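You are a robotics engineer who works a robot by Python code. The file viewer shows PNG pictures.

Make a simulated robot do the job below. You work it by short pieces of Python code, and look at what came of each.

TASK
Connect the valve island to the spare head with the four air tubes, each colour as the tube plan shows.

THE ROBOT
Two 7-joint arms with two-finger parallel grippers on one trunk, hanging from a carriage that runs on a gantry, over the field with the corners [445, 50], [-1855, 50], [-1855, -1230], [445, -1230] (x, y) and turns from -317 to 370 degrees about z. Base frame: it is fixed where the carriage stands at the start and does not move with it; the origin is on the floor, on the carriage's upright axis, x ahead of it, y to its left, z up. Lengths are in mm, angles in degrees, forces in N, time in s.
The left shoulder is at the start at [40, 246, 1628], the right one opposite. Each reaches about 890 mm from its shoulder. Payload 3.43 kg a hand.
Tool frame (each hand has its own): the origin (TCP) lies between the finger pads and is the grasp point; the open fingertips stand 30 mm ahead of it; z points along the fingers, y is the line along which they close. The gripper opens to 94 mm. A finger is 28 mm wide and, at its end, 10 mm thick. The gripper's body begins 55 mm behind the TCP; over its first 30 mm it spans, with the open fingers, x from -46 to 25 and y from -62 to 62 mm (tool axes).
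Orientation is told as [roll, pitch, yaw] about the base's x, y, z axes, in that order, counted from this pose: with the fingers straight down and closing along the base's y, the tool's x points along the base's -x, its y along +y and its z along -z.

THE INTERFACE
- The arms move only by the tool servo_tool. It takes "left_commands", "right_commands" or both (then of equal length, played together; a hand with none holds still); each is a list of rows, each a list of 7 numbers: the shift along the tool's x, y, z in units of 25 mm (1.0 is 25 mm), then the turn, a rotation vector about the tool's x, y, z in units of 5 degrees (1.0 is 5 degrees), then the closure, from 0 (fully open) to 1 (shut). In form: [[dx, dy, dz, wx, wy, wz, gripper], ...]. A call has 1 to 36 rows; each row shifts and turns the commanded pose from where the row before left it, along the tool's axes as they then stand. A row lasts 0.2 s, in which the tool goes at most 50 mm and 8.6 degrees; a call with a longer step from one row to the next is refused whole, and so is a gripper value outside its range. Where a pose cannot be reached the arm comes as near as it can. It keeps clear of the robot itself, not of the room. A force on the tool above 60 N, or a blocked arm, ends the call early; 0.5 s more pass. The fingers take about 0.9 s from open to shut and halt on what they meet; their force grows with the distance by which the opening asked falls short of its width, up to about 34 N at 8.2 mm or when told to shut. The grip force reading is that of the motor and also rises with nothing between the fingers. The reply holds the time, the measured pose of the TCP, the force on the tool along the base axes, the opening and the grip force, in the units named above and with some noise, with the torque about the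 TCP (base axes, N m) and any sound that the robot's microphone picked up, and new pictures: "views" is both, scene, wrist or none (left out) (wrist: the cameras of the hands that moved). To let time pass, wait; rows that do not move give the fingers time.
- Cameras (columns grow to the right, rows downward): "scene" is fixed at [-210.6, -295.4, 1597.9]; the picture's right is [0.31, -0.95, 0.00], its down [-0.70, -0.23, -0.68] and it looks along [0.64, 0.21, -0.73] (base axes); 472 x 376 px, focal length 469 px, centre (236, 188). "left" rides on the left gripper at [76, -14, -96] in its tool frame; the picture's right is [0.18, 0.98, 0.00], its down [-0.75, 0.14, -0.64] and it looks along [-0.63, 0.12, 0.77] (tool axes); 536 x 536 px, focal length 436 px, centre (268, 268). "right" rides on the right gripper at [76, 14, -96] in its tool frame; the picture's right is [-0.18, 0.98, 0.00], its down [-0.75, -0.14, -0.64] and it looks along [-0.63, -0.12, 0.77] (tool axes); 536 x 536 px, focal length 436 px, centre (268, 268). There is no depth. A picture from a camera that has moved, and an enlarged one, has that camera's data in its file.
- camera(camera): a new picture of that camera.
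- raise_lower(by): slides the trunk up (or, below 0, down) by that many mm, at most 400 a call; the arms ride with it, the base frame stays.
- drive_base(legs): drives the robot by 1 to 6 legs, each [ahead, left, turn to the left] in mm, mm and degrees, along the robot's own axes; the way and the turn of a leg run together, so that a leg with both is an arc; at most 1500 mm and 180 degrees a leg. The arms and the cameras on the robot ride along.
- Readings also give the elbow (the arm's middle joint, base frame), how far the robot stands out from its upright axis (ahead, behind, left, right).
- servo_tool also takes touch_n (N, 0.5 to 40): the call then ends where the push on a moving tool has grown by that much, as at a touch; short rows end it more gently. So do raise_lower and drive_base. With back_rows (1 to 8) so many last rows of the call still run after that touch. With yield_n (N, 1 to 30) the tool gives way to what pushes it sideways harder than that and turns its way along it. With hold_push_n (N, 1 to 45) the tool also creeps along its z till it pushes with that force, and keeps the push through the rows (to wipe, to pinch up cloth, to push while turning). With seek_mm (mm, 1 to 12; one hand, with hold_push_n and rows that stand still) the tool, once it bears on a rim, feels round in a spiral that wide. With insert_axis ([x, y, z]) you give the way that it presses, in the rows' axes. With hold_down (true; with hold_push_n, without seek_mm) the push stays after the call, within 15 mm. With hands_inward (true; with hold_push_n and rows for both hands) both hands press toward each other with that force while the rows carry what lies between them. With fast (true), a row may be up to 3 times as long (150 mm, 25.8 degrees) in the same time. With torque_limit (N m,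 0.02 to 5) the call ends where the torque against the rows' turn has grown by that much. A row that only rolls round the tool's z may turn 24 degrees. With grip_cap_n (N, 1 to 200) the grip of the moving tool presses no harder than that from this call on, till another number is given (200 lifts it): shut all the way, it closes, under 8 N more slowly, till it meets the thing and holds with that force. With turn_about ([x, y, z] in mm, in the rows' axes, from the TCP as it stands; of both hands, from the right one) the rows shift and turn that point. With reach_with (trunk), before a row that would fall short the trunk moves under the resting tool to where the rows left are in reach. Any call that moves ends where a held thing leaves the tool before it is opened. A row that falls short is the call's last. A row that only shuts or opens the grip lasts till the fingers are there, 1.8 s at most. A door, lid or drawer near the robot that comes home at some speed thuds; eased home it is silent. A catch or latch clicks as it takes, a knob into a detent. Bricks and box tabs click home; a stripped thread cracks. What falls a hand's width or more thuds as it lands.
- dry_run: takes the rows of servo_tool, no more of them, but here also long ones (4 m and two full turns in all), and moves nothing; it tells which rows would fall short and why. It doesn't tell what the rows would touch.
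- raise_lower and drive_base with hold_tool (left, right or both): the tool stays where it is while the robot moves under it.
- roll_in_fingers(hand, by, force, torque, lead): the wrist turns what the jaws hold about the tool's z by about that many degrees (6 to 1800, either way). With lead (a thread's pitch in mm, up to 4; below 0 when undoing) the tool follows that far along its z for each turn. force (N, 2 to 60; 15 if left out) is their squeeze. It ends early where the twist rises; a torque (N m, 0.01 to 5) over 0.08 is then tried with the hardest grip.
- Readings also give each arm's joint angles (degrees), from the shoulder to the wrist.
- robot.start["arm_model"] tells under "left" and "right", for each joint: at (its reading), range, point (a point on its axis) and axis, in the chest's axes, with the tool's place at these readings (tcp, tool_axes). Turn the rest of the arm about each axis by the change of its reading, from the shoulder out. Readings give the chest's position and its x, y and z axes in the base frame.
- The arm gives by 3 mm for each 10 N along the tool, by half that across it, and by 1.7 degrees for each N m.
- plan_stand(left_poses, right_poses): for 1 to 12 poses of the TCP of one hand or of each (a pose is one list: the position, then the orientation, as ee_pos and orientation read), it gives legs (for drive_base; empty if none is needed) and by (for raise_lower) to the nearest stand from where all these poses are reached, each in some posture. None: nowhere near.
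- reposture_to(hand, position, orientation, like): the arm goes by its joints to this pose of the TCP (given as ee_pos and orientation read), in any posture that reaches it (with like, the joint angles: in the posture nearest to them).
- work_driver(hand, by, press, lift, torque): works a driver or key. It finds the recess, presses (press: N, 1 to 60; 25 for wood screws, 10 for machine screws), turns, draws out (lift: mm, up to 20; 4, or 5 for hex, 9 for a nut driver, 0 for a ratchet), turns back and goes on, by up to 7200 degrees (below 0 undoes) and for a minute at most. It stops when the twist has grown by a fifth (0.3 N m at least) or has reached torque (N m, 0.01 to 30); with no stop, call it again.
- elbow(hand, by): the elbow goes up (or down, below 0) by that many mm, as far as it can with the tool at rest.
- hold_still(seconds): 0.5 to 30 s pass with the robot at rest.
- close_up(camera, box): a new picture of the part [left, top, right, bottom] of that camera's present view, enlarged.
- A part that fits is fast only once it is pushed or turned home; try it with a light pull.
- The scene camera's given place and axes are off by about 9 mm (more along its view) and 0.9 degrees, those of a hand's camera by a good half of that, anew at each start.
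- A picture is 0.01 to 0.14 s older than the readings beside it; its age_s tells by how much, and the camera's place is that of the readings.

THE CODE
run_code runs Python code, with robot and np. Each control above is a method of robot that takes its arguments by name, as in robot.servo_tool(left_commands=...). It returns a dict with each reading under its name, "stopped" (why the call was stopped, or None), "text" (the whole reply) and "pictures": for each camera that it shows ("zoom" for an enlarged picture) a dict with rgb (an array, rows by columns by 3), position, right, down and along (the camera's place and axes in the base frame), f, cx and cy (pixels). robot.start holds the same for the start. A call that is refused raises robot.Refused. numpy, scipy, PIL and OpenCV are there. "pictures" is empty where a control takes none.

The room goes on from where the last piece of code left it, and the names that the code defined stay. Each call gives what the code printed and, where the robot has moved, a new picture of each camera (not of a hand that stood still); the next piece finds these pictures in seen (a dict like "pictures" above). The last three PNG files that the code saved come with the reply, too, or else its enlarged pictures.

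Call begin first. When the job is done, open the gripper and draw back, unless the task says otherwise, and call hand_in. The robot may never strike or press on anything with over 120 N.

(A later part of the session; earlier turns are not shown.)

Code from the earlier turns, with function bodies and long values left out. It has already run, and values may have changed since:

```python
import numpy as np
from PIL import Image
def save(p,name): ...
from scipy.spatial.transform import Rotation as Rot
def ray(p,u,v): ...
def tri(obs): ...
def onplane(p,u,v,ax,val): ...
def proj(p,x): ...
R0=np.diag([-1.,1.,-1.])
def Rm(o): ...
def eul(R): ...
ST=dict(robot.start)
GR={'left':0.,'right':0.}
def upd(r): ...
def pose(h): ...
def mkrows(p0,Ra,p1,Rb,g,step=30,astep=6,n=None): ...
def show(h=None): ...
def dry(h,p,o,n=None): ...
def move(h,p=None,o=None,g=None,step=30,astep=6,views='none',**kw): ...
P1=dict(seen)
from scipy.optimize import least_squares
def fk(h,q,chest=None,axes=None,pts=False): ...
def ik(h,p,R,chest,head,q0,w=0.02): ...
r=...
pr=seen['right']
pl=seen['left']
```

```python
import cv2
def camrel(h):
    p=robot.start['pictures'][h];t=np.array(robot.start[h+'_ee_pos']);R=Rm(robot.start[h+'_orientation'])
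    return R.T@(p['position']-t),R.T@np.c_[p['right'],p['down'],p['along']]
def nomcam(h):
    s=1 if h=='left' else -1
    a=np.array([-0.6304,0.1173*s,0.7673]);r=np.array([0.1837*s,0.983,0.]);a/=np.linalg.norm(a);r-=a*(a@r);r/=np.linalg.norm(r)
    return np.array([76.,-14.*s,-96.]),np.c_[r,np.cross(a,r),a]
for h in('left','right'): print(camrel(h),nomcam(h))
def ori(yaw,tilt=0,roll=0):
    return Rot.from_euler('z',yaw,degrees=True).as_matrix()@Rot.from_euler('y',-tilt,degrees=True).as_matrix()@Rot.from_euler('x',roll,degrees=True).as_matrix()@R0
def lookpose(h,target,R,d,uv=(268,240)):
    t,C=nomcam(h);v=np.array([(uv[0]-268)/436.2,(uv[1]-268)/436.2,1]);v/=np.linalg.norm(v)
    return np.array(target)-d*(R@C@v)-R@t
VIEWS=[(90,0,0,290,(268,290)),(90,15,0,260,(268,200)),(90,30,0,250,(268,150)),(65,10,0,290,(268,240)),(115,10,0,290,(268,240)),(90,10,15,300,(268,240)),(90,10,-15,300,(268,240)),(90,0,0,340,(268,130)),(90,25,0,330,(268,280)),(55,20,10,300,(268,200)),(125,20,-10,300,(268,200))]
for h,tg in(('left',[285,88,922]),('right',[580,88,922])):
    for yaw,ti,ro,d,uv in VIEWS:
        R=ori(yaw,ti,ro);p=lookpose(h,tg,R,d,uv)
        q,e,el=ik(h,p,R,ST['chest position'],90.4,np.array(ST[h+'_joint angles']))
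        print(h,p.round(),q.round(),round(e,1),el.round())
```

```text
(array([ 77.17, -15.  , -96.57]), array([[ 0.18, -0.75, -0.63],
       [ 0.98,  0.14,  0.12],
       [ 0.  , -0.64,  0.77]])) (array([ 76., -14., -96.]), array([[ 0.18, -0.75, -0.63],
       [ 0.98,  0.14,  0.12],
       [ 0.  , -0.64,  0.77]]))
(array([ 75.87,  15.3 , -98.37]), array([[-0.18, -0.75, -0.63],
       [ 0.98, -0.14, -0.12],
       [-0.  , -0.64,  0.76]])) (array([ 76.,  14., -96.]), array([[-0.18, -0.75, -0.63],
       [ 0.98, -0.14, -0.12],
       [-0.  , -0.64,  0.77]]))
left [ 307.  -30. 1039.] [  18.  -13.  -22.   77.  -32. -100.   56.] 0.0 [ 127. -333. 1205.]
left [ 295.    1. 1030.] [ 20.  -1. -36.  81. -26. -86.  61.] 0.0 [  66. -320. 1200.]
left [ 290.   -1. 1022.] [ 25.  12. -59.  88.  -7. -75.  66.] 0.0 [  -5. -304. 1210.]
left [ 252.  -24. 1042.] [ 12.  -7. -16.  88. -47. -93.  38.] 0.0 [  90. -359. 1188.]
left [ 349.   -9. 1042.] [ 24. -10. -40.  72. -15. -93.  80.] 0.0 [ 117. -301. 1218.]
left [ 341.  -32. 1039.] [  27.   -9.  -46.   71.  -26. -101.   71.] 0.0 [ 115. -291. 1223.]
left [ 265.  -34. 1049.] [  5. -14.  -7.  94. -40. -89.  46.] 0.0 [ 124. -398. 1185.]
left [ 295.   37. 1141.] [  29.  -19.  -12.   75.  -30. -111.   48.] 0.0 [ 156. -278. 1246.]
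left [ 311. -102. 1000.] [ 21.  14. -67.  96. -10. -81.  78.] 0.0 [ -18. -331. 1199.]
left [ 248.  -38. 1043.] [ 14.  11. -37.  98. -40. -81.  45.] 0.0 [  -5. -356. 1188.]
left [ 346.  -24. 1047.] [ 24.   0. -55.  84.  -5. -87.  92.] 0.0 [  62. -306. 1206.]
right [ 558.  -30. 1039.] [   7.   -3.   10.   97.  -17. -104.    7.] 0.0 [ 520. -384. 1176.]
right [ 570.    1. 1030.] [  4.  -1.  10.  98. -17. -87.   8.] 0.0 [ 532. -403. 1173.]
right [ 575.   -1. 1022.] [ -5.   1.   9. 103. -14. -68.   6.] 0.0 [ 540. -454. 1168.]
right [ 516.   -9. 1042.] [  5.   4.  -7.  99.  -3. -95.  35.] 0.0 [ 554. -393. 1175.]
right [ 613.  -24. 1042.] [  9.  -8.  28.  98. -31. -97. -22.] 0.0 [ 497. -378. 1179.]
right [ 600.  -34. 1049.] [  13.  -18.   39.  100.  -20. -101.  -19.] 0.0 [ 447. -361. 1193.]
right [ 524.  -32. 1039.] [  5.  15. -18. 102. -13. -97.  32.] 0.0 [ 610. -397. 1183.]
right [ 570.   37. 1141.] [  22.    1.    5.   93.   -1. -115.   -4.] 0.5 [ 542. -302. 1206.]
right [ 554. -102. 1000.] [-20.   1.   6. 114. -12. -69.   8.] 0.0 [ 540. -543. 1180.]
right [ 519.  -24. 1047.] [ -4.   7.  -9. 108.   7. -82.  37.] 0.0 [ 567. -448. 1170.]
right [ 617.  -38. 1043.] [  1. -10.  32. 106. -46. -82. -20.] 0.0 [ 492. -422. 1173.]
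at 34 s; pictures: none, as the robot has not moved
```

```python
VIEWS[7]=(90,10,0,300,(268,130));VIEWS[8]=(90,25,0,290,(268,250))
def snap(h,box=None,hold=True):
    if hold: upd(robot.hold_still(seconds=0.5))
    if box is None: p=robot.camera(camera=h)['pictures'][h]
    else: p=robot.close_up(camera=h,box=[int(b) for b in box])['pictures']['zoom']
    p=dict(p);p['hand']=h
    if h!='scene':
        t,C=nomcam(h);Rc=np.c_[p['right'],p['down'],p['along']]
        U,_,Vt=np.linalg.svd(Rc@C.T);p['R']=U@Vt
        p['t'],p['Rread']=pose(h)
    return p
CAL={'left':[],'right':[]}
for h,tg in(('left',[285,88,922]),('right',[580,88,922])):
    for yaw,ti,ro,d,uv in VIEWS:
        R=ori(yaw,ti,ro);p=lookpose(h,tg,R,d,uv)
        move(h,p,R);s=snap(h);CAL[h].append(s)
        print(h,np.array(ST[h+'_ee_pos'])-p,ST[h+'_elbow'],s['R'].T@(s['position']-s['t']),np.degrees(Rot.from_matrix(s['R'].T@s['Rread']).as_rotvec()))
        if ST[h+'_elbow'][0]>700: raise Exception('elbow')
    move(h,[250 if h=='left' else 580,-30,1030],[0,0,90])
def sheet(ims,name,cols=4,size=None):
    ims=[Image.fromarray(np.ascontiguousarray(i)) if isinstance(i,np.ndarray) else i for i in ims]
    if size: ims=[i.resize((size,int(size*i.size[1]/i.size[0]))) for i in ims]
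    w=max(i.size[0] for i in ims);hh=max(i.size[1] for i in ims);rows=(len(ims)+cols-1)//cols
    S_=Image.new('RGB',(w*min(cols,len(ims)),hh*rows))
    for k,i in enumerate(ims): S_.paste(i,((k%cols)*w,(k//cols)*hh))
    S_.save(name)
sheet([s['rgb'][:400] for s in CAL['left']],'a.png',size=380);sheet([s['rgb'][:400] for s in CAL['right']],'b.png',size=380)
```

```text
left [3.67 0.41 0.22] [113.9, -325.2, 1202.1] [ 78.01 -12.96 -95.57] [ 0.11  0.05 -0.06]
left [-2.09 -0.33 -1.36] [98.2, -335.6, 1195.5] [ 77.72 -14.78 -96.63] [-0.23  0.06  0.01]
left [ 1.29 -0.49  1.36] [69.9, -364.8, 1181.3] [ 77.25 -14.36 -97.03] [-0.03  0.18  0.2 ]
left [-1.11 -2.26 -1.13] [78.6, -372.0, 1181.3] [ 74.63 -15.41 -95.74] [0.14 0.06 0.03]
left [-0.5   1.49  1.07] [131.8, -300.3, 1221.2] [ 77.79 -14.9  -95.76] [ 0.04  0.11 -0.02]
left [-0.48 -0.28  0.12] [107.8, -284.2, 1222.1] [ 76.63 -15.02 -96.14] [0.14 0.1  0.21]
left [-0.08  0.78  0.84] [102.0, -350.7, 1194.3] [ 76.84 -15.89 -94.95] [0.11 0.02 0.02]
left [-25.3  -52.16 -45.88] [109.0, -344.5, 1193.2] [ 76.69 -16.4  -97.43] [ 0.04  0.09 -0.07]
left [-0.5  -0.57  1.72] [-7.1, -296.3, 1213.9] [ 76.45 -14.63 -95.41] [-0.03  0.02  0.04]
left [1.89 0.86 0.76] [-17.5, -303.9, 1209.9] [ 76.81 -15.02 -95.38] [-0.09  0.04  0.1 ]
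left [-0.37 -0.16 -1.6 ] [58.2, -299.8, 1208.1] [ 76.49 -14.32 -97.32] [-0.03  0.05 -0.01]
right [0.33 0.31 0.42] [508.4, -375.4, 1177.1] [ 75.75  15.17 -96.25] [-0.05  0.08  0.02]
right [-0.61 -0.23 -0.16] [538.8, -396.9, 1173.5] [ 76.64  14.06 -96.12] [-0.1   0.04  0.07]
right [-1.19 -2.29 -0.24] [595.7, -452.5, 1174.2] [ 74.87  13.61 -95.92] [ 0.01  0.1  -0.05]
right [0.7  1.79 0.47] [549.3, -391.5, 1173.3] [ 76.31  15.75 -95.99] [-0.12  0.13  0.  ]
right [-0.49  1.04 -0.73] [494.5, -370.7, 1181.2] [ 76.87  14.34 -96.68] [-0.01  0.11  0.04]
right [ 1.28 -0.62  1.14] [476.1, -375.7, 1180.5] [ 75.76  14.74 -95.09] [-0.01  0.16 -0.13]
right [ 0.48  0.42 -1.88] [632.7, -382.8, 1191.0] [ 76.82  15.01 -97.1 ] [-0.26  0.16  0.03]
right [-0.8   0.04  0.82] [558.2, -356.3, 1183.5] [ 76.18  14.79 -97.66] [-0.    0.04  0.02]
right [-1.4  -1.27  0.12] [472.7, -488.4, 1171.9] [ 75.6   13.41 -97.67] [-0.1   0.16 -0.13]
right [ 1.77 -0.56 -0.3 ] [530.4, -435.6, 1165.9] [ 75.24  15.68 -97.44] [ 0.05  0.06 -0.12]
right [-0.59  1.46  0.76] [486.7, -423.3, 1174.5] [ 77.33  13.57 -96.37] [0.01 0.03 0.02]
at 88 s; pictures: scene, right, left, a.png, b.png
```

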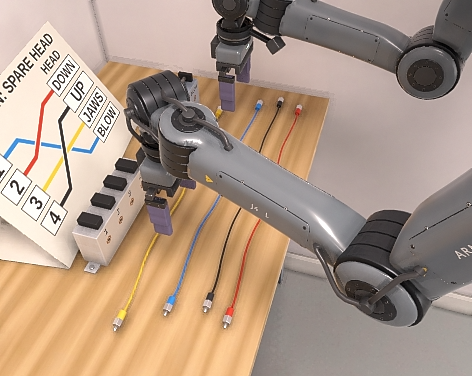

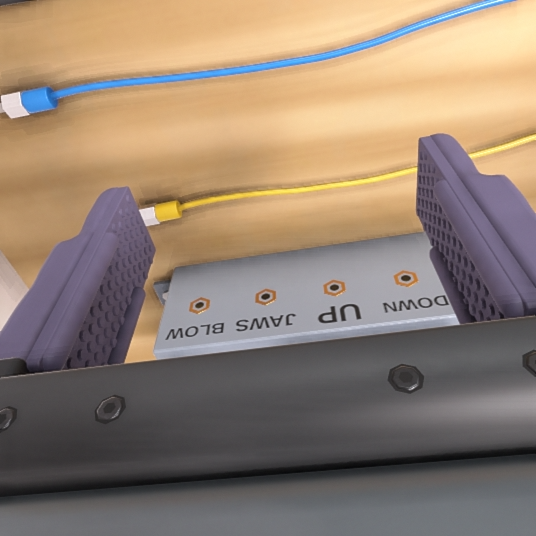

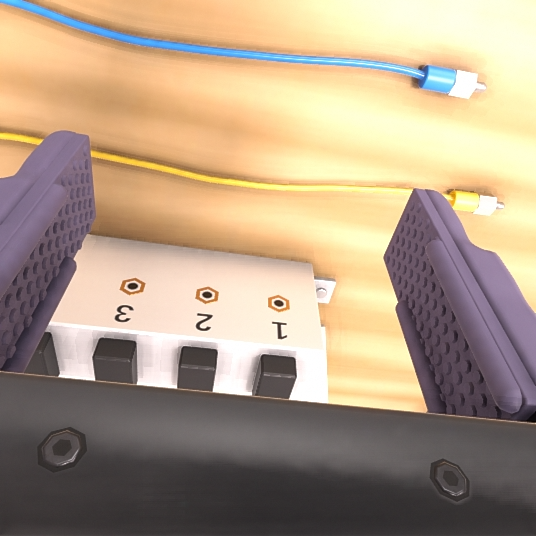

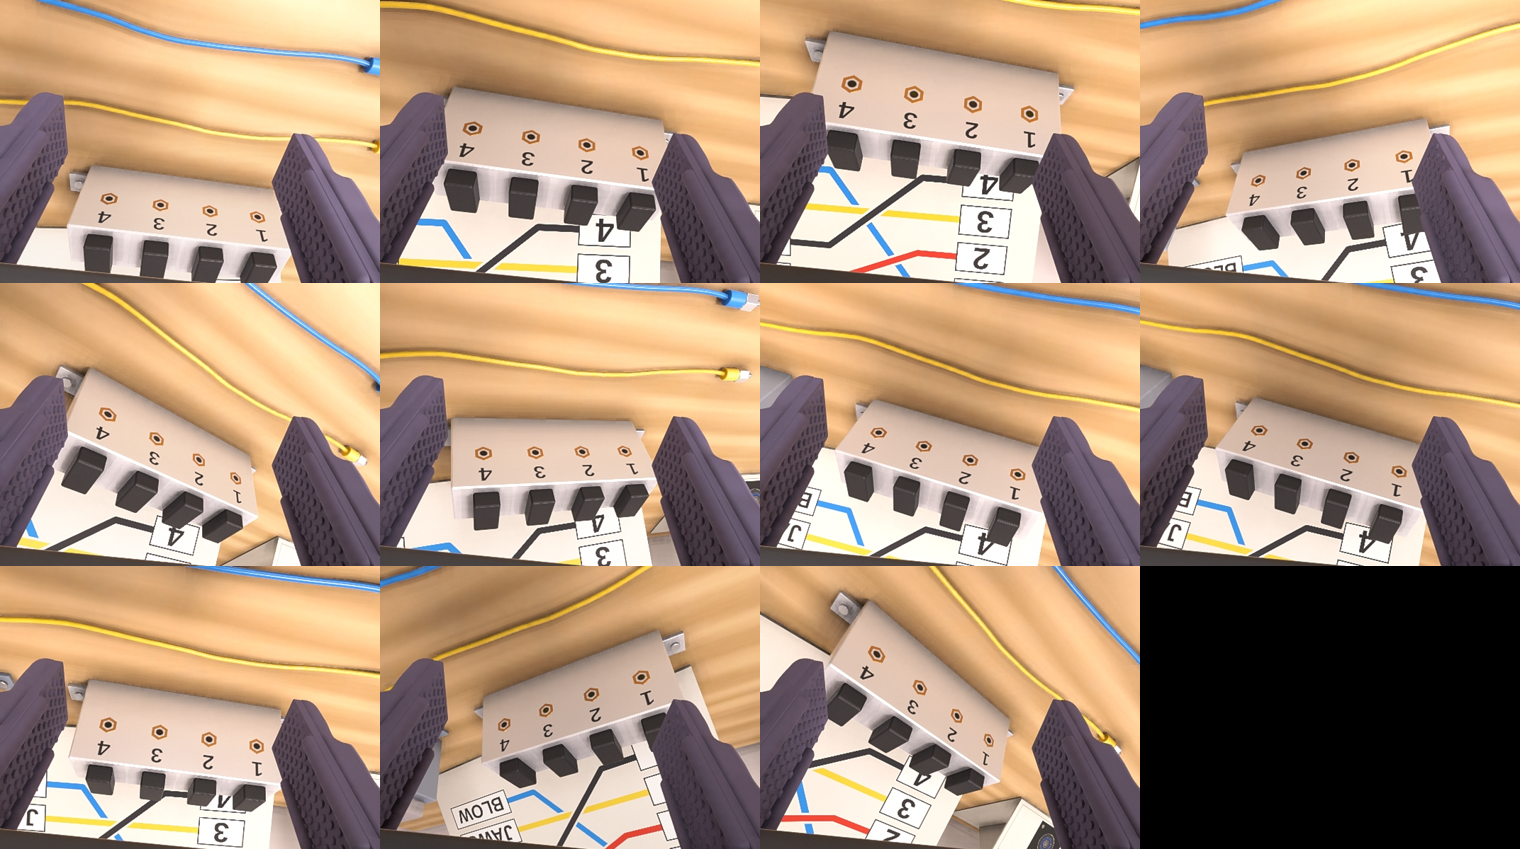

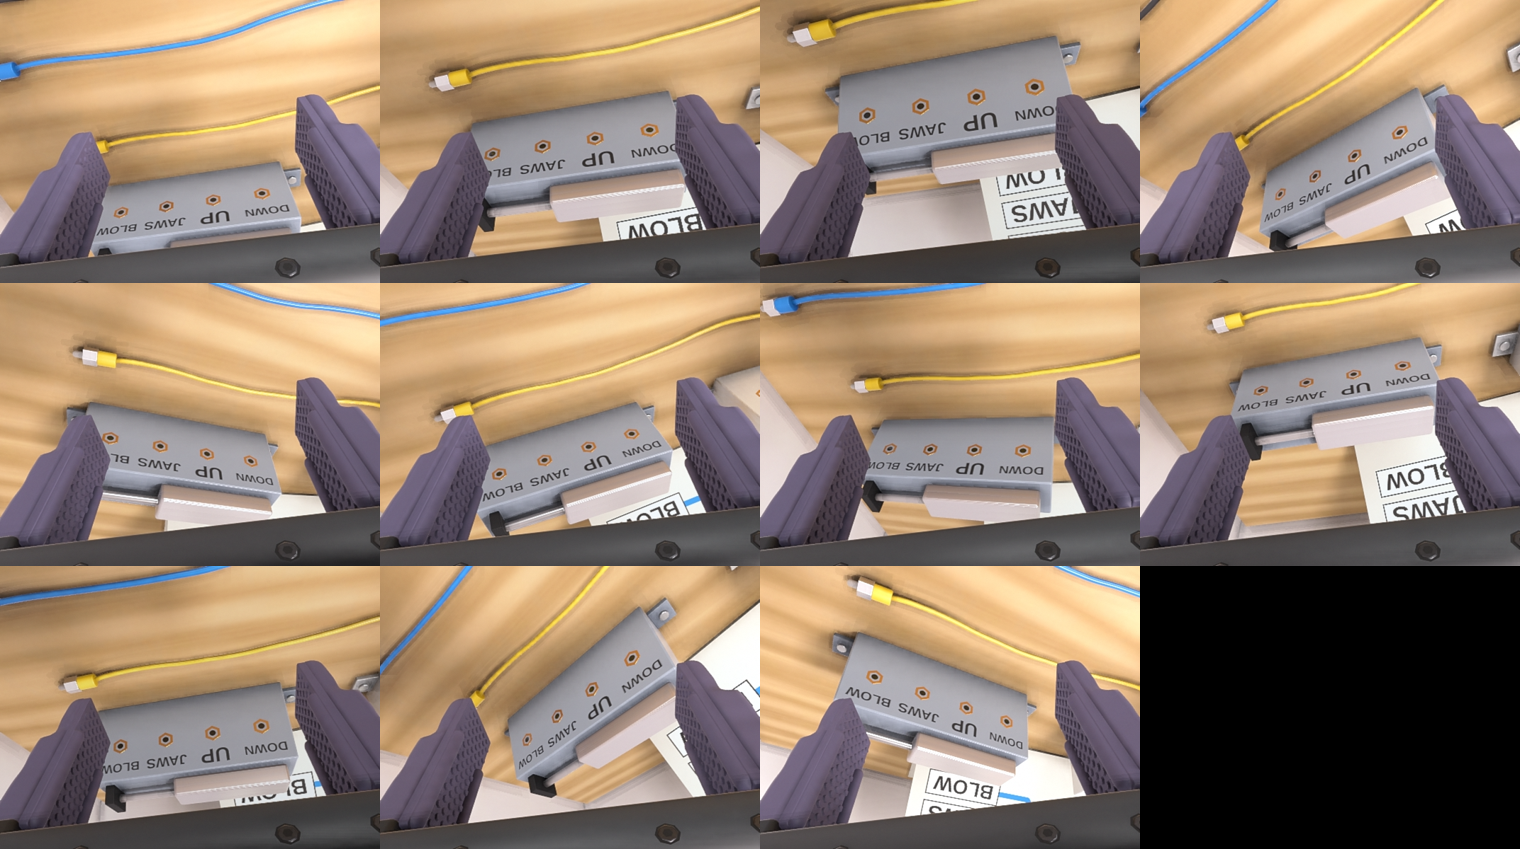

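```python
def holes(s):
    im=s['rgb'].astype(float);g=im.mean(2)
    out=[]
    m=(g<95).astype(np.uint8)
    n,lab,st,ce=cv2.connectedComponentsWithStats(m)
    k=s['f']/436.2
    for i in range(1,n):
        x,y,w,h_,a=st[i]
        if not(12*k*k<a<260*k*k and w<20*k and h_<20*k and a>0.55*w*h_):continue
        cx,cy=ce[i];rr=max(w,h_)*2.0
        Y,X=np.mgrid[:g.shape[0],:g.shape[1]];D=np.hypot(X-cx,Y-cy)
        ring=(D<rr)&(im[...,0]-im[...,2]>60)&(im[...,0]-im[...,1]>35)
        if ring.sum()<a*1.0: continue
        ang=np.arctan2(Y[ring]-cy,X[ring]-cx)
        if len(set((ang//(np.pi/4)).astype(int)))<8: continue
        near=cv2.dilate((lab==i).astype(np.uint8),np.ones((3,3),np.uint8))>0
        wgt=np.clip(130-g,0,70)*near
        out.append(((wgt*X).sum()/wgt.sum()+0.5,(wgt*Y).sum()/wgt.sum()+0.5))
    return out
G0={'left':np.array([[216+44*i,90,920] for i in range(4)],float),'right':np.array([[514+44*i,88,920] for i in range(4)],float)}
OBS={}
for h in CAL:
    OBS[h]=[]
    for k,s in enumerate(CAL[h]):
        hs=holes(s);c=0
        for u in hs:
            d=[np.linalg.norm(proj(s,x)-u) for x in G0[h]];j=int(np.argmin(d))
            if d[j]<28: OBS[h].append((k,j,np.array(u)));c+=1
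        print(h,k,len(hs),c,end='; ')
print()
def toolpose(s,mode):
    t,C=nomcam(s['hand'])
    a=(s['position']-s['R']@t,s['R']);b=(s['t'],s['Rread'])
    if mode==0:return a
    if mode==1:return b
    return (a[0]+b[0])/2,Rot.from_matrix([a[1],b[1]]).mean().as_matrix()
def fit(h,mode):
    t,C=nomcam(h)
    TP=[toolpose(s,mode) for s in CAL[h]]
    def f(x):
        tc=t+x[:3];Cc=Rot.from_rotvec(np.radians(x[3:6])).as_matrix()@C;X=x[6:].reshape(4,3);o=[]
        for k,j,u in OBS[h]:
            p,R=TP[k];v=Cc.T@(R.T@(X[j]-p)-tc);o+=list(268+436.2*v[:2]/v[2]-u)
        return np.r_[o,x[:3]/4,x[3:6]/0.6]
    s=least_squares(f,np.r_[np.zeros(6),G0[h].ravel()])
    cov=np.linalg.inv(s.jac.T@s.jac)
    print(h,mode,'rms',np.sqrt(np.mean(s.fun[:-6]**2)),s.x[:6],np.sqrt(np.diag(cov))[:9]);print(s.x[6:].reshape(4,3))
    return s.x
for h in CAL:
    for m in(0,1,2): fit(h,m)
```

```text
left 0 5 4; left 1 4 4; left 2 4 3; left 3 4 4; left 4 4 3; left 5 5 3; left 6 4 4; left 7 4 4; left 8 5 4; left 9 4 4; left 10 4 3; right 0 4 4; right 1 4 4; right 2 4 4; right 3 2 2; right 4 5 4; right 5 4 4; right 6 2 2; right 7 2 2; right 8 4 4; right 9 2 2; right 10 5 4; 
left 0 rms 0.5318649509327891 [-5.49  5.12  7.99 -0.64  0.14  0.5 ] [1.29 1.63 1.61 0.33 0.29 0.21 0.64 0.78 0.98]
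[[213.08  99.29 910.46]
 [261.15  99.38 910.16]
 [309.25  99.43 909.91]
 [357.11  99.03 910.16]]
left 1 rms 1.2100139823904672 [-2.76  6.68  8.35  0.03 -0.03  0.32] [1.29 1.65 1.64 0.33 0.28 0.2  0.65 0.79 0.99]
[[212.02 100.63 906.7 ]
 [260.64 100.66 906.98]
 [309.28 100.67 907.3 ]
 [357.7  100.56 908.05]]
left 2 rms 0.738988133261212 [-4.18  5.94  8.34 -0.3   0.04  0.41] [1.29 1.64 1.62 0.33 0.28 0.2  0.65 0.78 0.98]
[[212.6   99.94 908.65]
 [260.9   99.99 908.63]
 [309.24 100.02 908.66]
 [357.34  99.76 909.16]]
right 0 rms 0.4879895562600165 [-1.36 -3.1  -3.53  0.04  0.27 -0.07] [1.43 1.7  1.52 0.32 0.3  0.2  0.6  0.69 1.  ]
[[513.48 101.21 910.18]
 [561.38 100.92 910.17]
 [609.19 100.   910.84]
 [656.87  99.96 910.62]]
right 1 rms 0.7993730032310611 [ 0.01 -1.3  -2.04  0.14  0.32 -0.39] [1.44 1.71 1.53 0.32 0.3  0.2  0.6  0.69 1.01]
[[511.58  99.69 907.48]
 [559.42  99.82 907.45]
 [607.18 100.93 906.77]
 [655.22 100.99 906.86]]
right 2 rms 0.4783392478142592 [-0.69 -2.19 -2.71  0.09  0.29 -0.23] [1.44 1.71 1.53 0.32 0.3  0.2  0.6  0.69 1.01]
[[512.55 100.44 908.85]
 [560.4  100.36 908.83]
 [608.18 100.45 908.84]
 [656.02 100.46 908.78]]
at 88 s; pictures: none, as the robot has not moved
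```

```python
HE={h:fit(h,2)[:6] for h in CAL}
def camtool(h):
    t,C=nomcam(h);x=HE[h];return t+x[:3],Rot.from_rotvec(np.radians(x[3:6])).as_matrix()@C
def cal(s):
    p,R=toolpose(s,2);t,C=camtool(s['hand']);o=dict(s);M=R@C
    o.update(position=p+R@t,right=M[:,0],down=M[:,1],along=M[:,2],tp=p,tR=R);return o
def intool(s):
    t,C=camtool(s['hand']);o=dict(s);o.update(position=t,right=C[:,0],down=C[:,1],along=C[:,2]);return o
def grid(s,name,scale=2,step=50,marks=()):
    im=cv2.resize(np.ascontiguousarray(s['rgb']),None,fx=scale,fy=scale,interpolation=cv2.INTER_CUBIC)
    H,W=s['rgb'].shape[:2]
    for u in range(0,W,step):
        cv2.line(im,(u*scale,0),(u*scale,8),(255,0,255),1);cv2.putText(im,str(u),(u*scale+2,20),0,0.4,(255,0,255),1)
    for v in range(0,H,step):
        cv2.line(im,(0,v*scale),(8,v*scale),(255,0,255),1);cv2.putText(im,str(v),(10,v*scale+4),0,0.4,(255,0,255),1)
    for x in marks:
        u=proj(s,x)*scale-0.5;cv2.drawMarker(im,(int(round(u[0])),int(round(u[1]))),(0,255,0),cv2.MARKER_CROSS,9,1)
    if name: Image.fromarray(im).save(name)
    return im
z=robot.close_up(camera='scene',box=[190,20,290,130])['pictures']['zoom'];save(z,'a.png')
grid(cal(CAL['right'][2]),'b.png');grid(cal(CAL['right'][7]),'c.png')
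```

```text
left 2 rms 0.738988133261212 [-4.18  5.94  8.34 -0.3   0.04  0.41] [1.29 1.64 1.62 0.33 0.28 0.2  0.65 0.78 0.98]
[[212.6   99.94 908.65]
 [260.9   99.99 908.63]
 [309.24 100.02 908.66]
 [357.34  99.76 909.16]]
right 2 rms 0.4783392478142592 [-0.69 -2.19 -2.71  0.09  0.29 -0.23] [1.44 1.71 1.53 0.32 0.3  0.2  0.6  0.69 1.01]
[[512.55 100.44 908.85]
 [560.4  100.36 908.83]
 [608.18 100.45 908.84]
 [656.02 100.46 908.78]]
at 88 s; pictures: a.png, b.png, c.png
```

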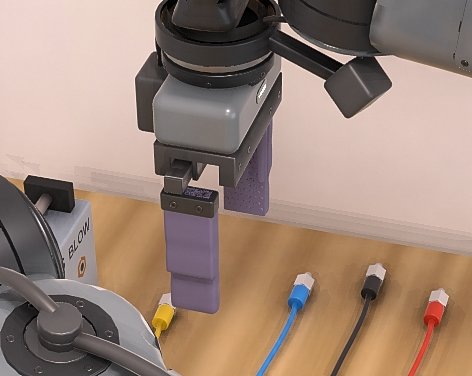

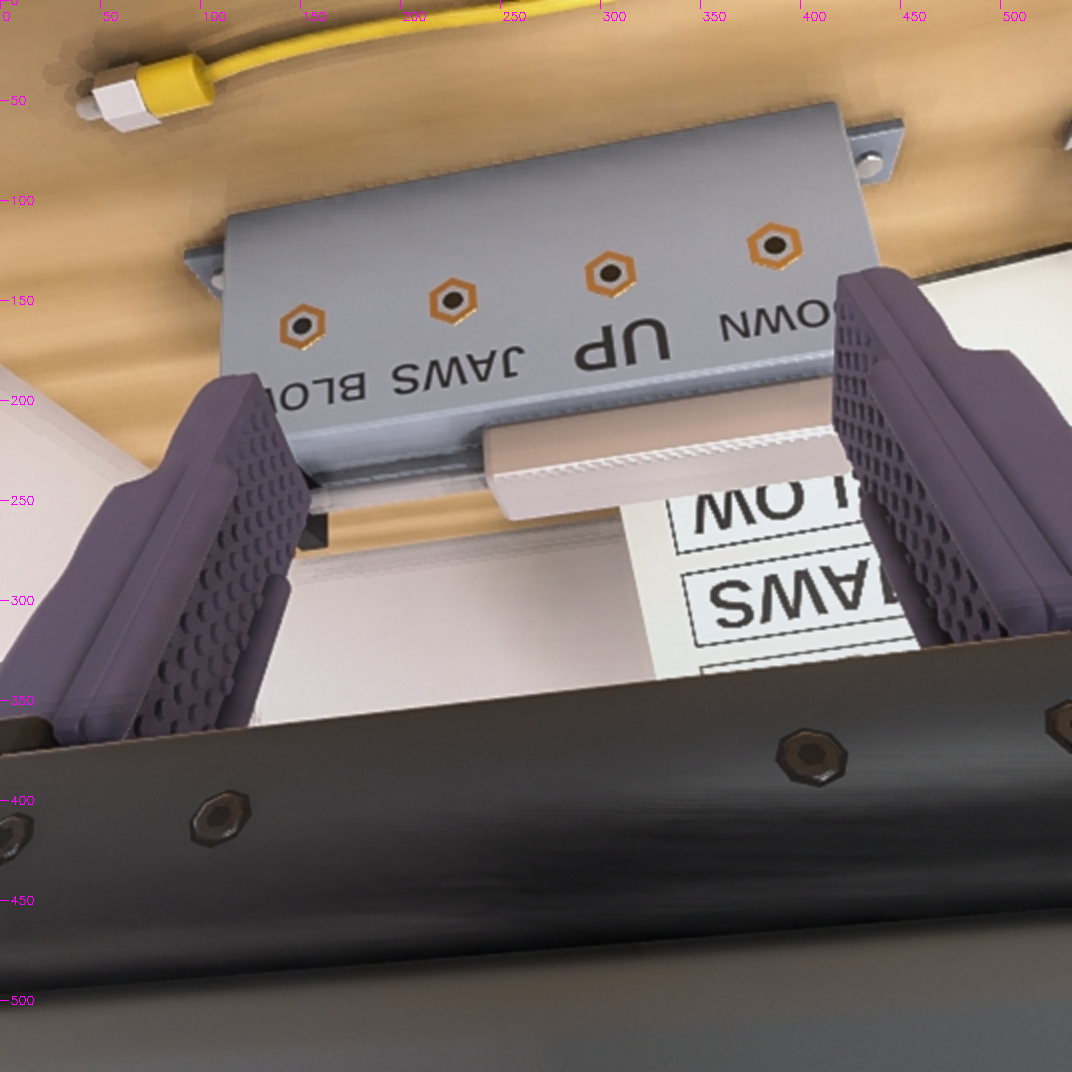

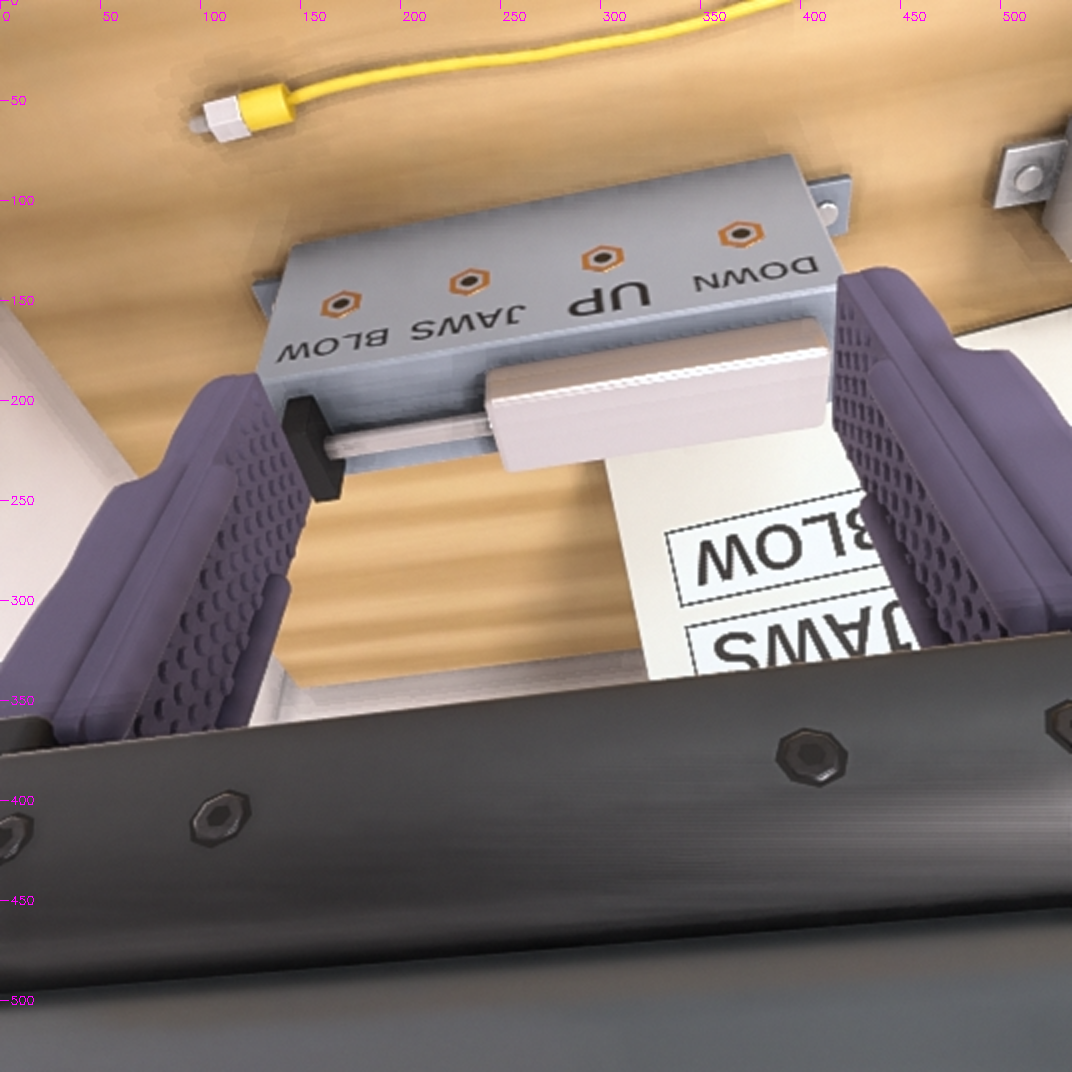

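```python
A,B=cal(CAL['right'][2]),cal(CAL['right'][7])
for n,a,b in (('bottom near',(417,51),(395,77)),('bottom far',(114,107),(147,122)),('cyl top front',(249,239),(246,203)),('cyl top back',(254,259),(253,235)),('tip',(39,54.5),(95,62.5)),('rear',(104,38),(144,50))):
    print(n,tri([(A,*a),(B,*b)]))
print('top edge',onplane(B,300,158,1,100.4),onplane(A,300,194,1,100.4))
print('wall',onplane(B,0,152,2,849),onplane(B,68,238,2,849),onplane(A,0,184,2,849))
T=intool(A)
for uv in((418,138),(417,213),(129,188),(155,247)): print(onplane(T,*uv,2,30))
T=intool(CAL['left'][0])
for uv in((414,189),(384,258),(89,137),(95,215)): print(onplane(T,*uv,2,30))
A,B=cal(CAL['left'][2]),cal(CAL['left'][1])
grid(A,'a.png');grid(B,'b.png')
```

```text
bottom near (array([485.35, 102.67, 858.39]), [0.11, 0.11])
bottom far (array([682.71, 101.11, 858.67]), [0.17, 0.17])
cyl top front (array([601.61, 112.97, 963.21]), [0.79, 0.79])
cyl top back (array([603.55, 141.11, 964.77]), [0.21, 0.21])
tip (array([697.83,  46.27, 865.62]), [0.16, 0.16])
rear (array([660.35,  45.57, 864.21]), [0.57, 0.57])
top edge [563.83 100.4  942.32] [567.6  100.4  945.96]
wall [822.69 108.38 849.  ] [820.87 218.21 849.  ] [825.85 173.59 849.  ]
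[13.33 47.04 30.  ]
[-14.29  47.67  30.  ]
[ 12.77 -46.9   30.  ]
[-12.16 -46.77  30.  ]
[13.78 48.3  30.  ]
[-13.59  48.55  30.  ]
[ 13.57 -48.04  30.  ]
[-12.75 -48.29  30.  ]
at 88 s; pictures: a.png, b.png
```

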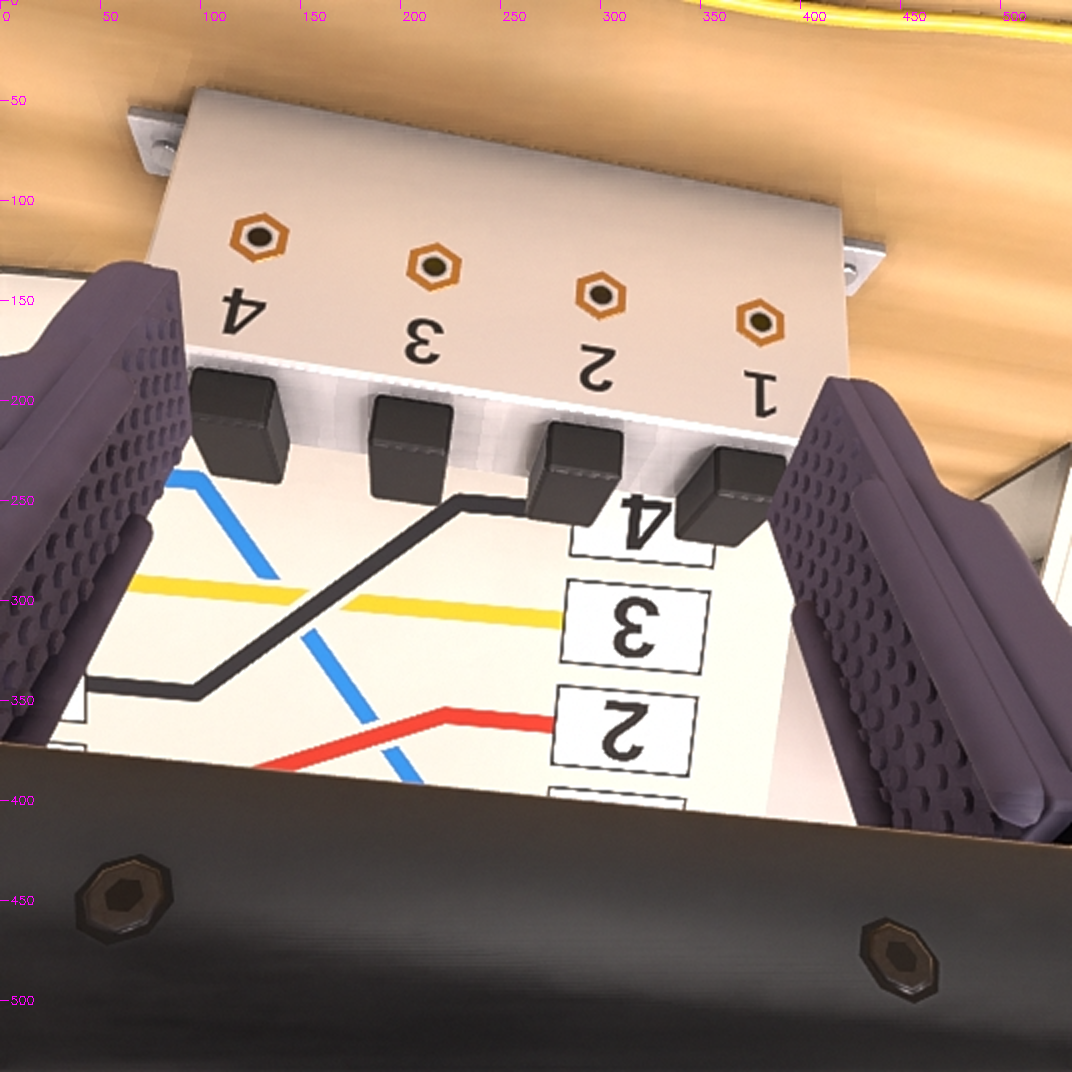

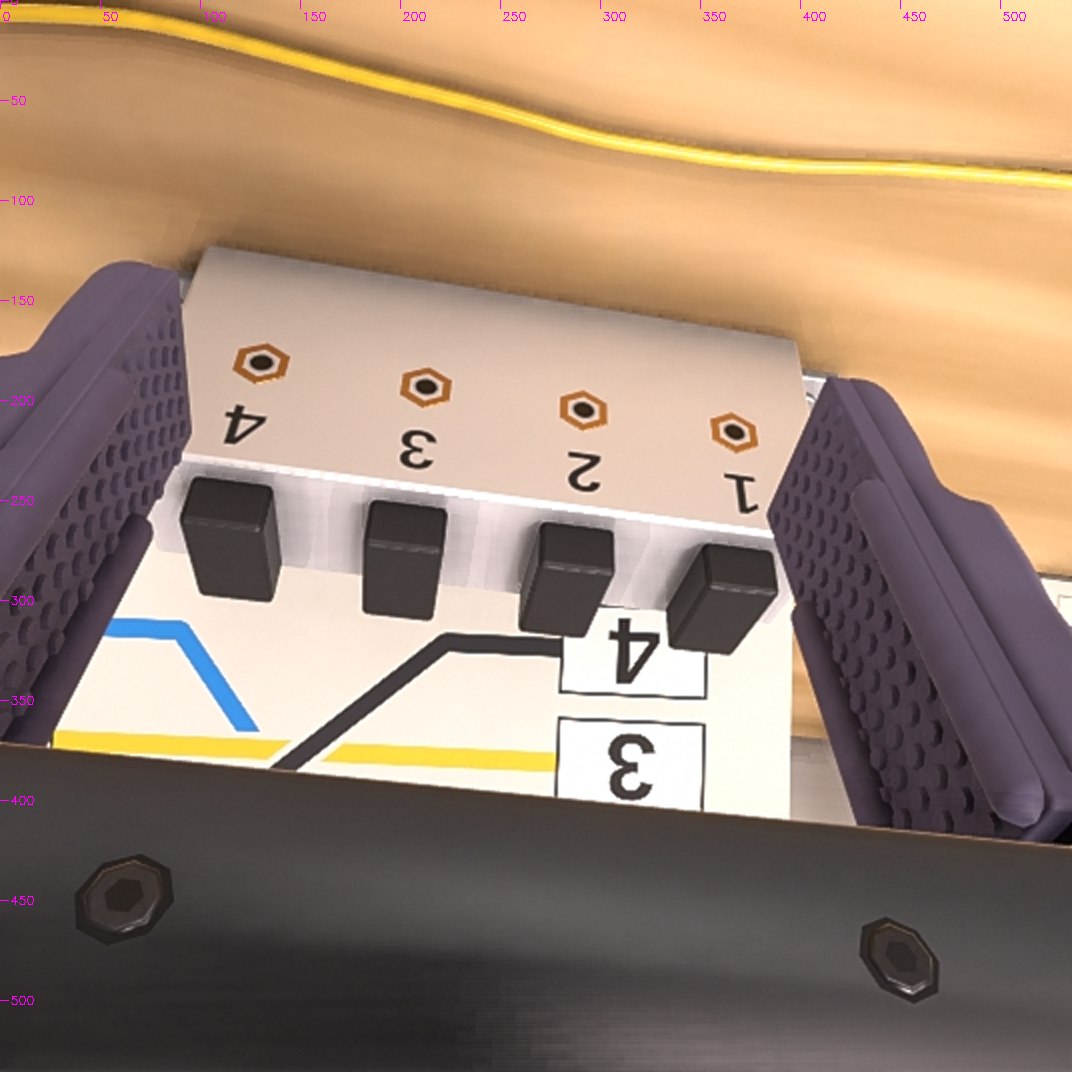

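```python
def go(h,p,o,**kw):
    t=dry(h,p,o)
    if 'every row' not in t: print('DRY',t);raise Exception('not in reach')
    r=move(h,p,o,**kw)
    if ST['right_elbow'][0]>700: print('ELBOW',ST['right_elbow'])
    return r
go('right',[640,-40,1000],[0,0,45]);go('right',[690,-50,1000],[0,0,0])
go('left',[150,-50,1000],[0,0,135]);go('left',[130,-60,1000],[0,0,180]);show()
sr=cal(snap('right'));sl=cal(snap('left'))
grid(sr,'a.png');grid(sl,'b.png')
```

```text
left [129.1, -61.3, 1000.1] [0.3, 0.2, 180.0] F [-1.3, -0.4, 0.5] w 94.0 0.0 J [4.0, 1.4, -18.7, 94.4, 20.3, -98.4, 88.1] el [36.6, -406.1, 1170.1]
right [689.4, -50.0, 1000.6] [-0.2, 0.1, 0.2] F [0.1, 0.5, 0.4] w 94.0 0.0 J [6.9, 4.8, 15.2, 89.2, 20.6, -97.8, 54.0] el [568.4, -387.6, 1176.4]
at 97 s; pictures: scene, right, left, a.png, b.png
```

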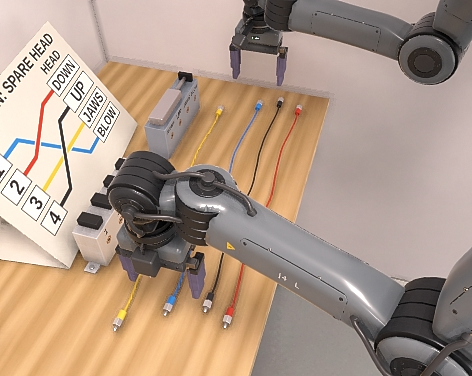

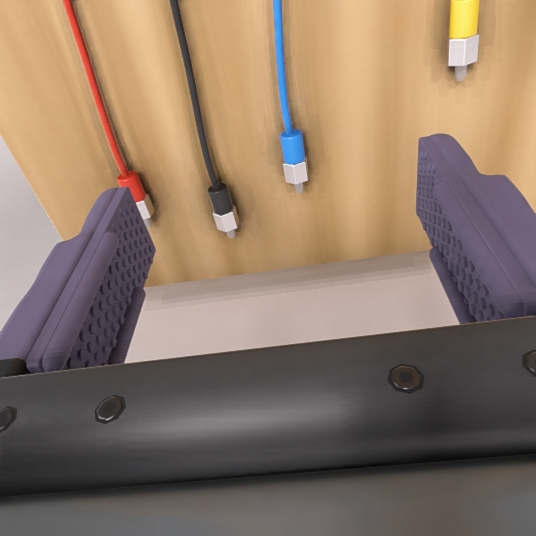

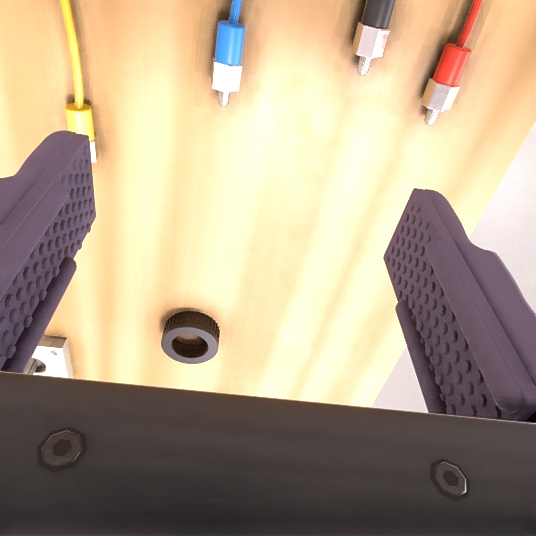

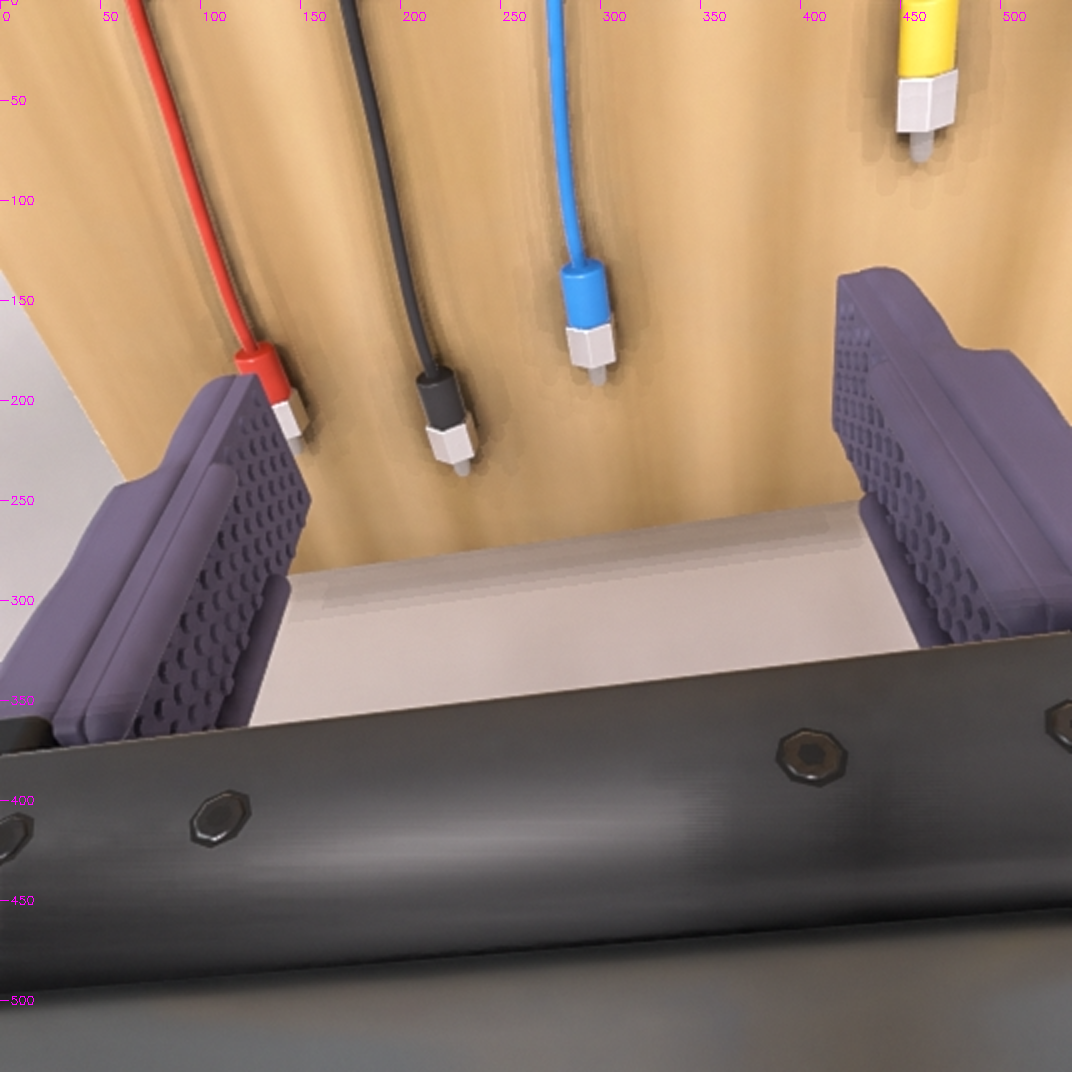

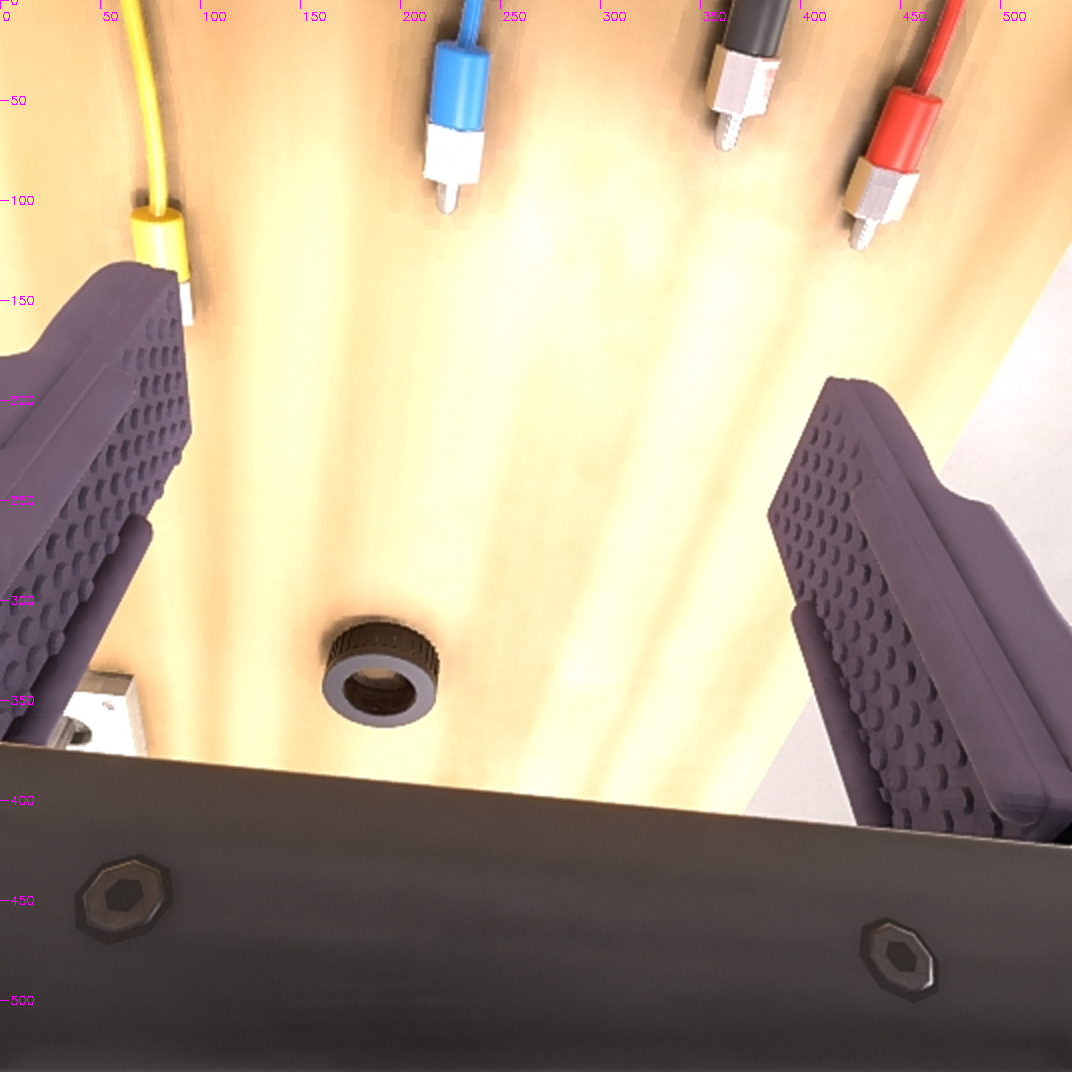

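```python
ZT=858.5;ZA=865.5
for n,uv in dict(ytip=(460.5,81),btip=(299,192),brear=(290,137),ktip=(231.5,238),krear=(216,190),rtip=(148,226),rrear=(127,178)).items(): print(n,onplane(sr,*uv,2,ZA))
print('wall',onplane(sr,146,287,2,ZT),onplane(sr,430,250,2,ZT),'edge',onplane(sr,0,135,2,ZT),onplane(sr,62,238,2,ZT))
for n,uv in dict(yrear=(79,109),btip=(224,107),brear=(233,24),ktip=(362,75),rtip=(429,125),rrear=(461,47)).items(): print(n,onplane(sl,*uv,2,ZA))
print('ring',onplane(sl,190,330,2,ZA),'edge',onplane(sl,536,120,2,ZT))
# table touch in free place with the right hand
go('right',[735,15,920],[0,0,0],g=0.7)
r=move('right',[735,15,884],[0,0,0],step=3,touch_n=3);show('right')
r=upd(robot.hold_still(seconds=0.5));show('right');print(cal(snap('right'))['tp'])
move('right',[735,15,930],[0,0,0]);
```

```text
ytip [699.09  45.18 865.5 ]
btip [748.9  -45.01 865.5 ]
brear [713.44 -45.35 865.5 ]
ktip [775.39 -93.48 865.5 ]
krear [738.79 -94.53 865.5 ]
rtip [ 756.76 -144.6   865.5 ]
rrear [ 721.69 -144.9   865.5 ]
wall [ 813.08 -168.47  858.5 ] [813.89  38.08 858.5 ] edge [ 686.12 -209.86  858.5 ] [ 760.26 -209.18  858.5 ]
yrear [106.59  25.84 865.5 ]
btip [120.19 -46.51 865.5 ]
brear [158.17 -46.35 865.5 ]
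ktip [ 147.13 -110.9   865.5 ]
rtip [ 129.24 -153.34  865.5 ]
rrear [ 167.16 -152.91  865.5 ]
ring [-50.38 -39.95 865.5 ] edge [ 139.45 -212.36  858.5 ]
STOPPED stopped in row 13 (right hand): the force on the tool changed by as much as was asked; the commanded pose now lies on the row's line, as far along as the tool got
right [735.8, 15.3, 890.0] [-0.1, -0.1, 0.3] F [0.0, -0.3, 1.5] w 27.9 0.0 J [26.3, 7.6, 24.3, 45.3, 13.9, -71.9, 51.8] el [590.5, -281.3, 1221.1]
STOPPED stopped in row 13 (right hand): the force on the tool changed by as much as was asked; the commanded pose now lies on the row's line, as far along as the tool got
right [735.8, 15.5, 890.0] [-0.1, -0.1, 0.4] F [-0.7, -0.1, 1.0] w 28.0 0.1 J [26.3, 7.6, 24.3, 45.3, 13.9, -71.8, 51.8] el [590.5, -281.3, 1221.1]
[735.43  15.82 889.87]
at 103 s; pictures: scene, right
```

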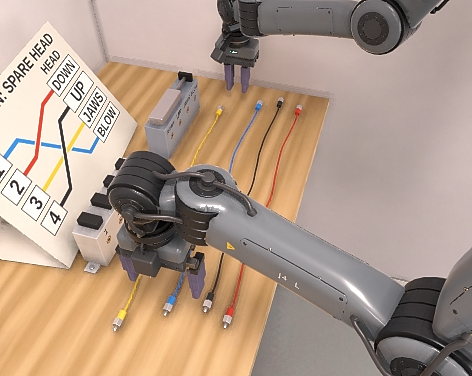

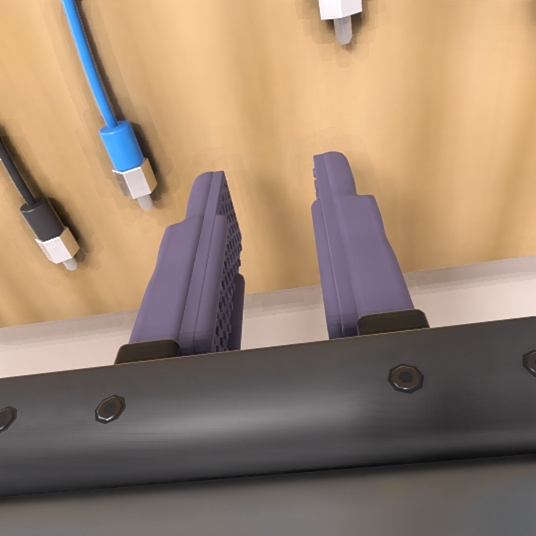

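```python
def grip(h,g,n=3,**kw):
    GR[h]=g
    return upd(robot.servo_tool(**{h+'_commands':[[0,0,0,0,0,0,g]]*n},views='none',**kw))
def wg(w): return 1-w/94
go('right',[735,15,950],[0,0,0]);go('right',[672,31,940],[0,0,0],g=wg(54))
go('right',[672,31,905],[0,0,0],step=10,touch_n=4);show('right')
s=cal(snap('right'));print(s['tp']);grid(s,'a.png',marks=[[699,45.2,ZA]])
```

```text
right [670.7, 30.3, 904.2] [-0.4, -0.3, 0.2] F [0.0, -0.8, 0.8] w 53.7 0.1 J [24.8, 3.0, 17.1, 51.4, 19.3, -75.6, 54.7] el [561.5, -291.1, 1211.5]
[669.94  30.71 904.49]
at 107 s; pictures: scene, right, a.png
```

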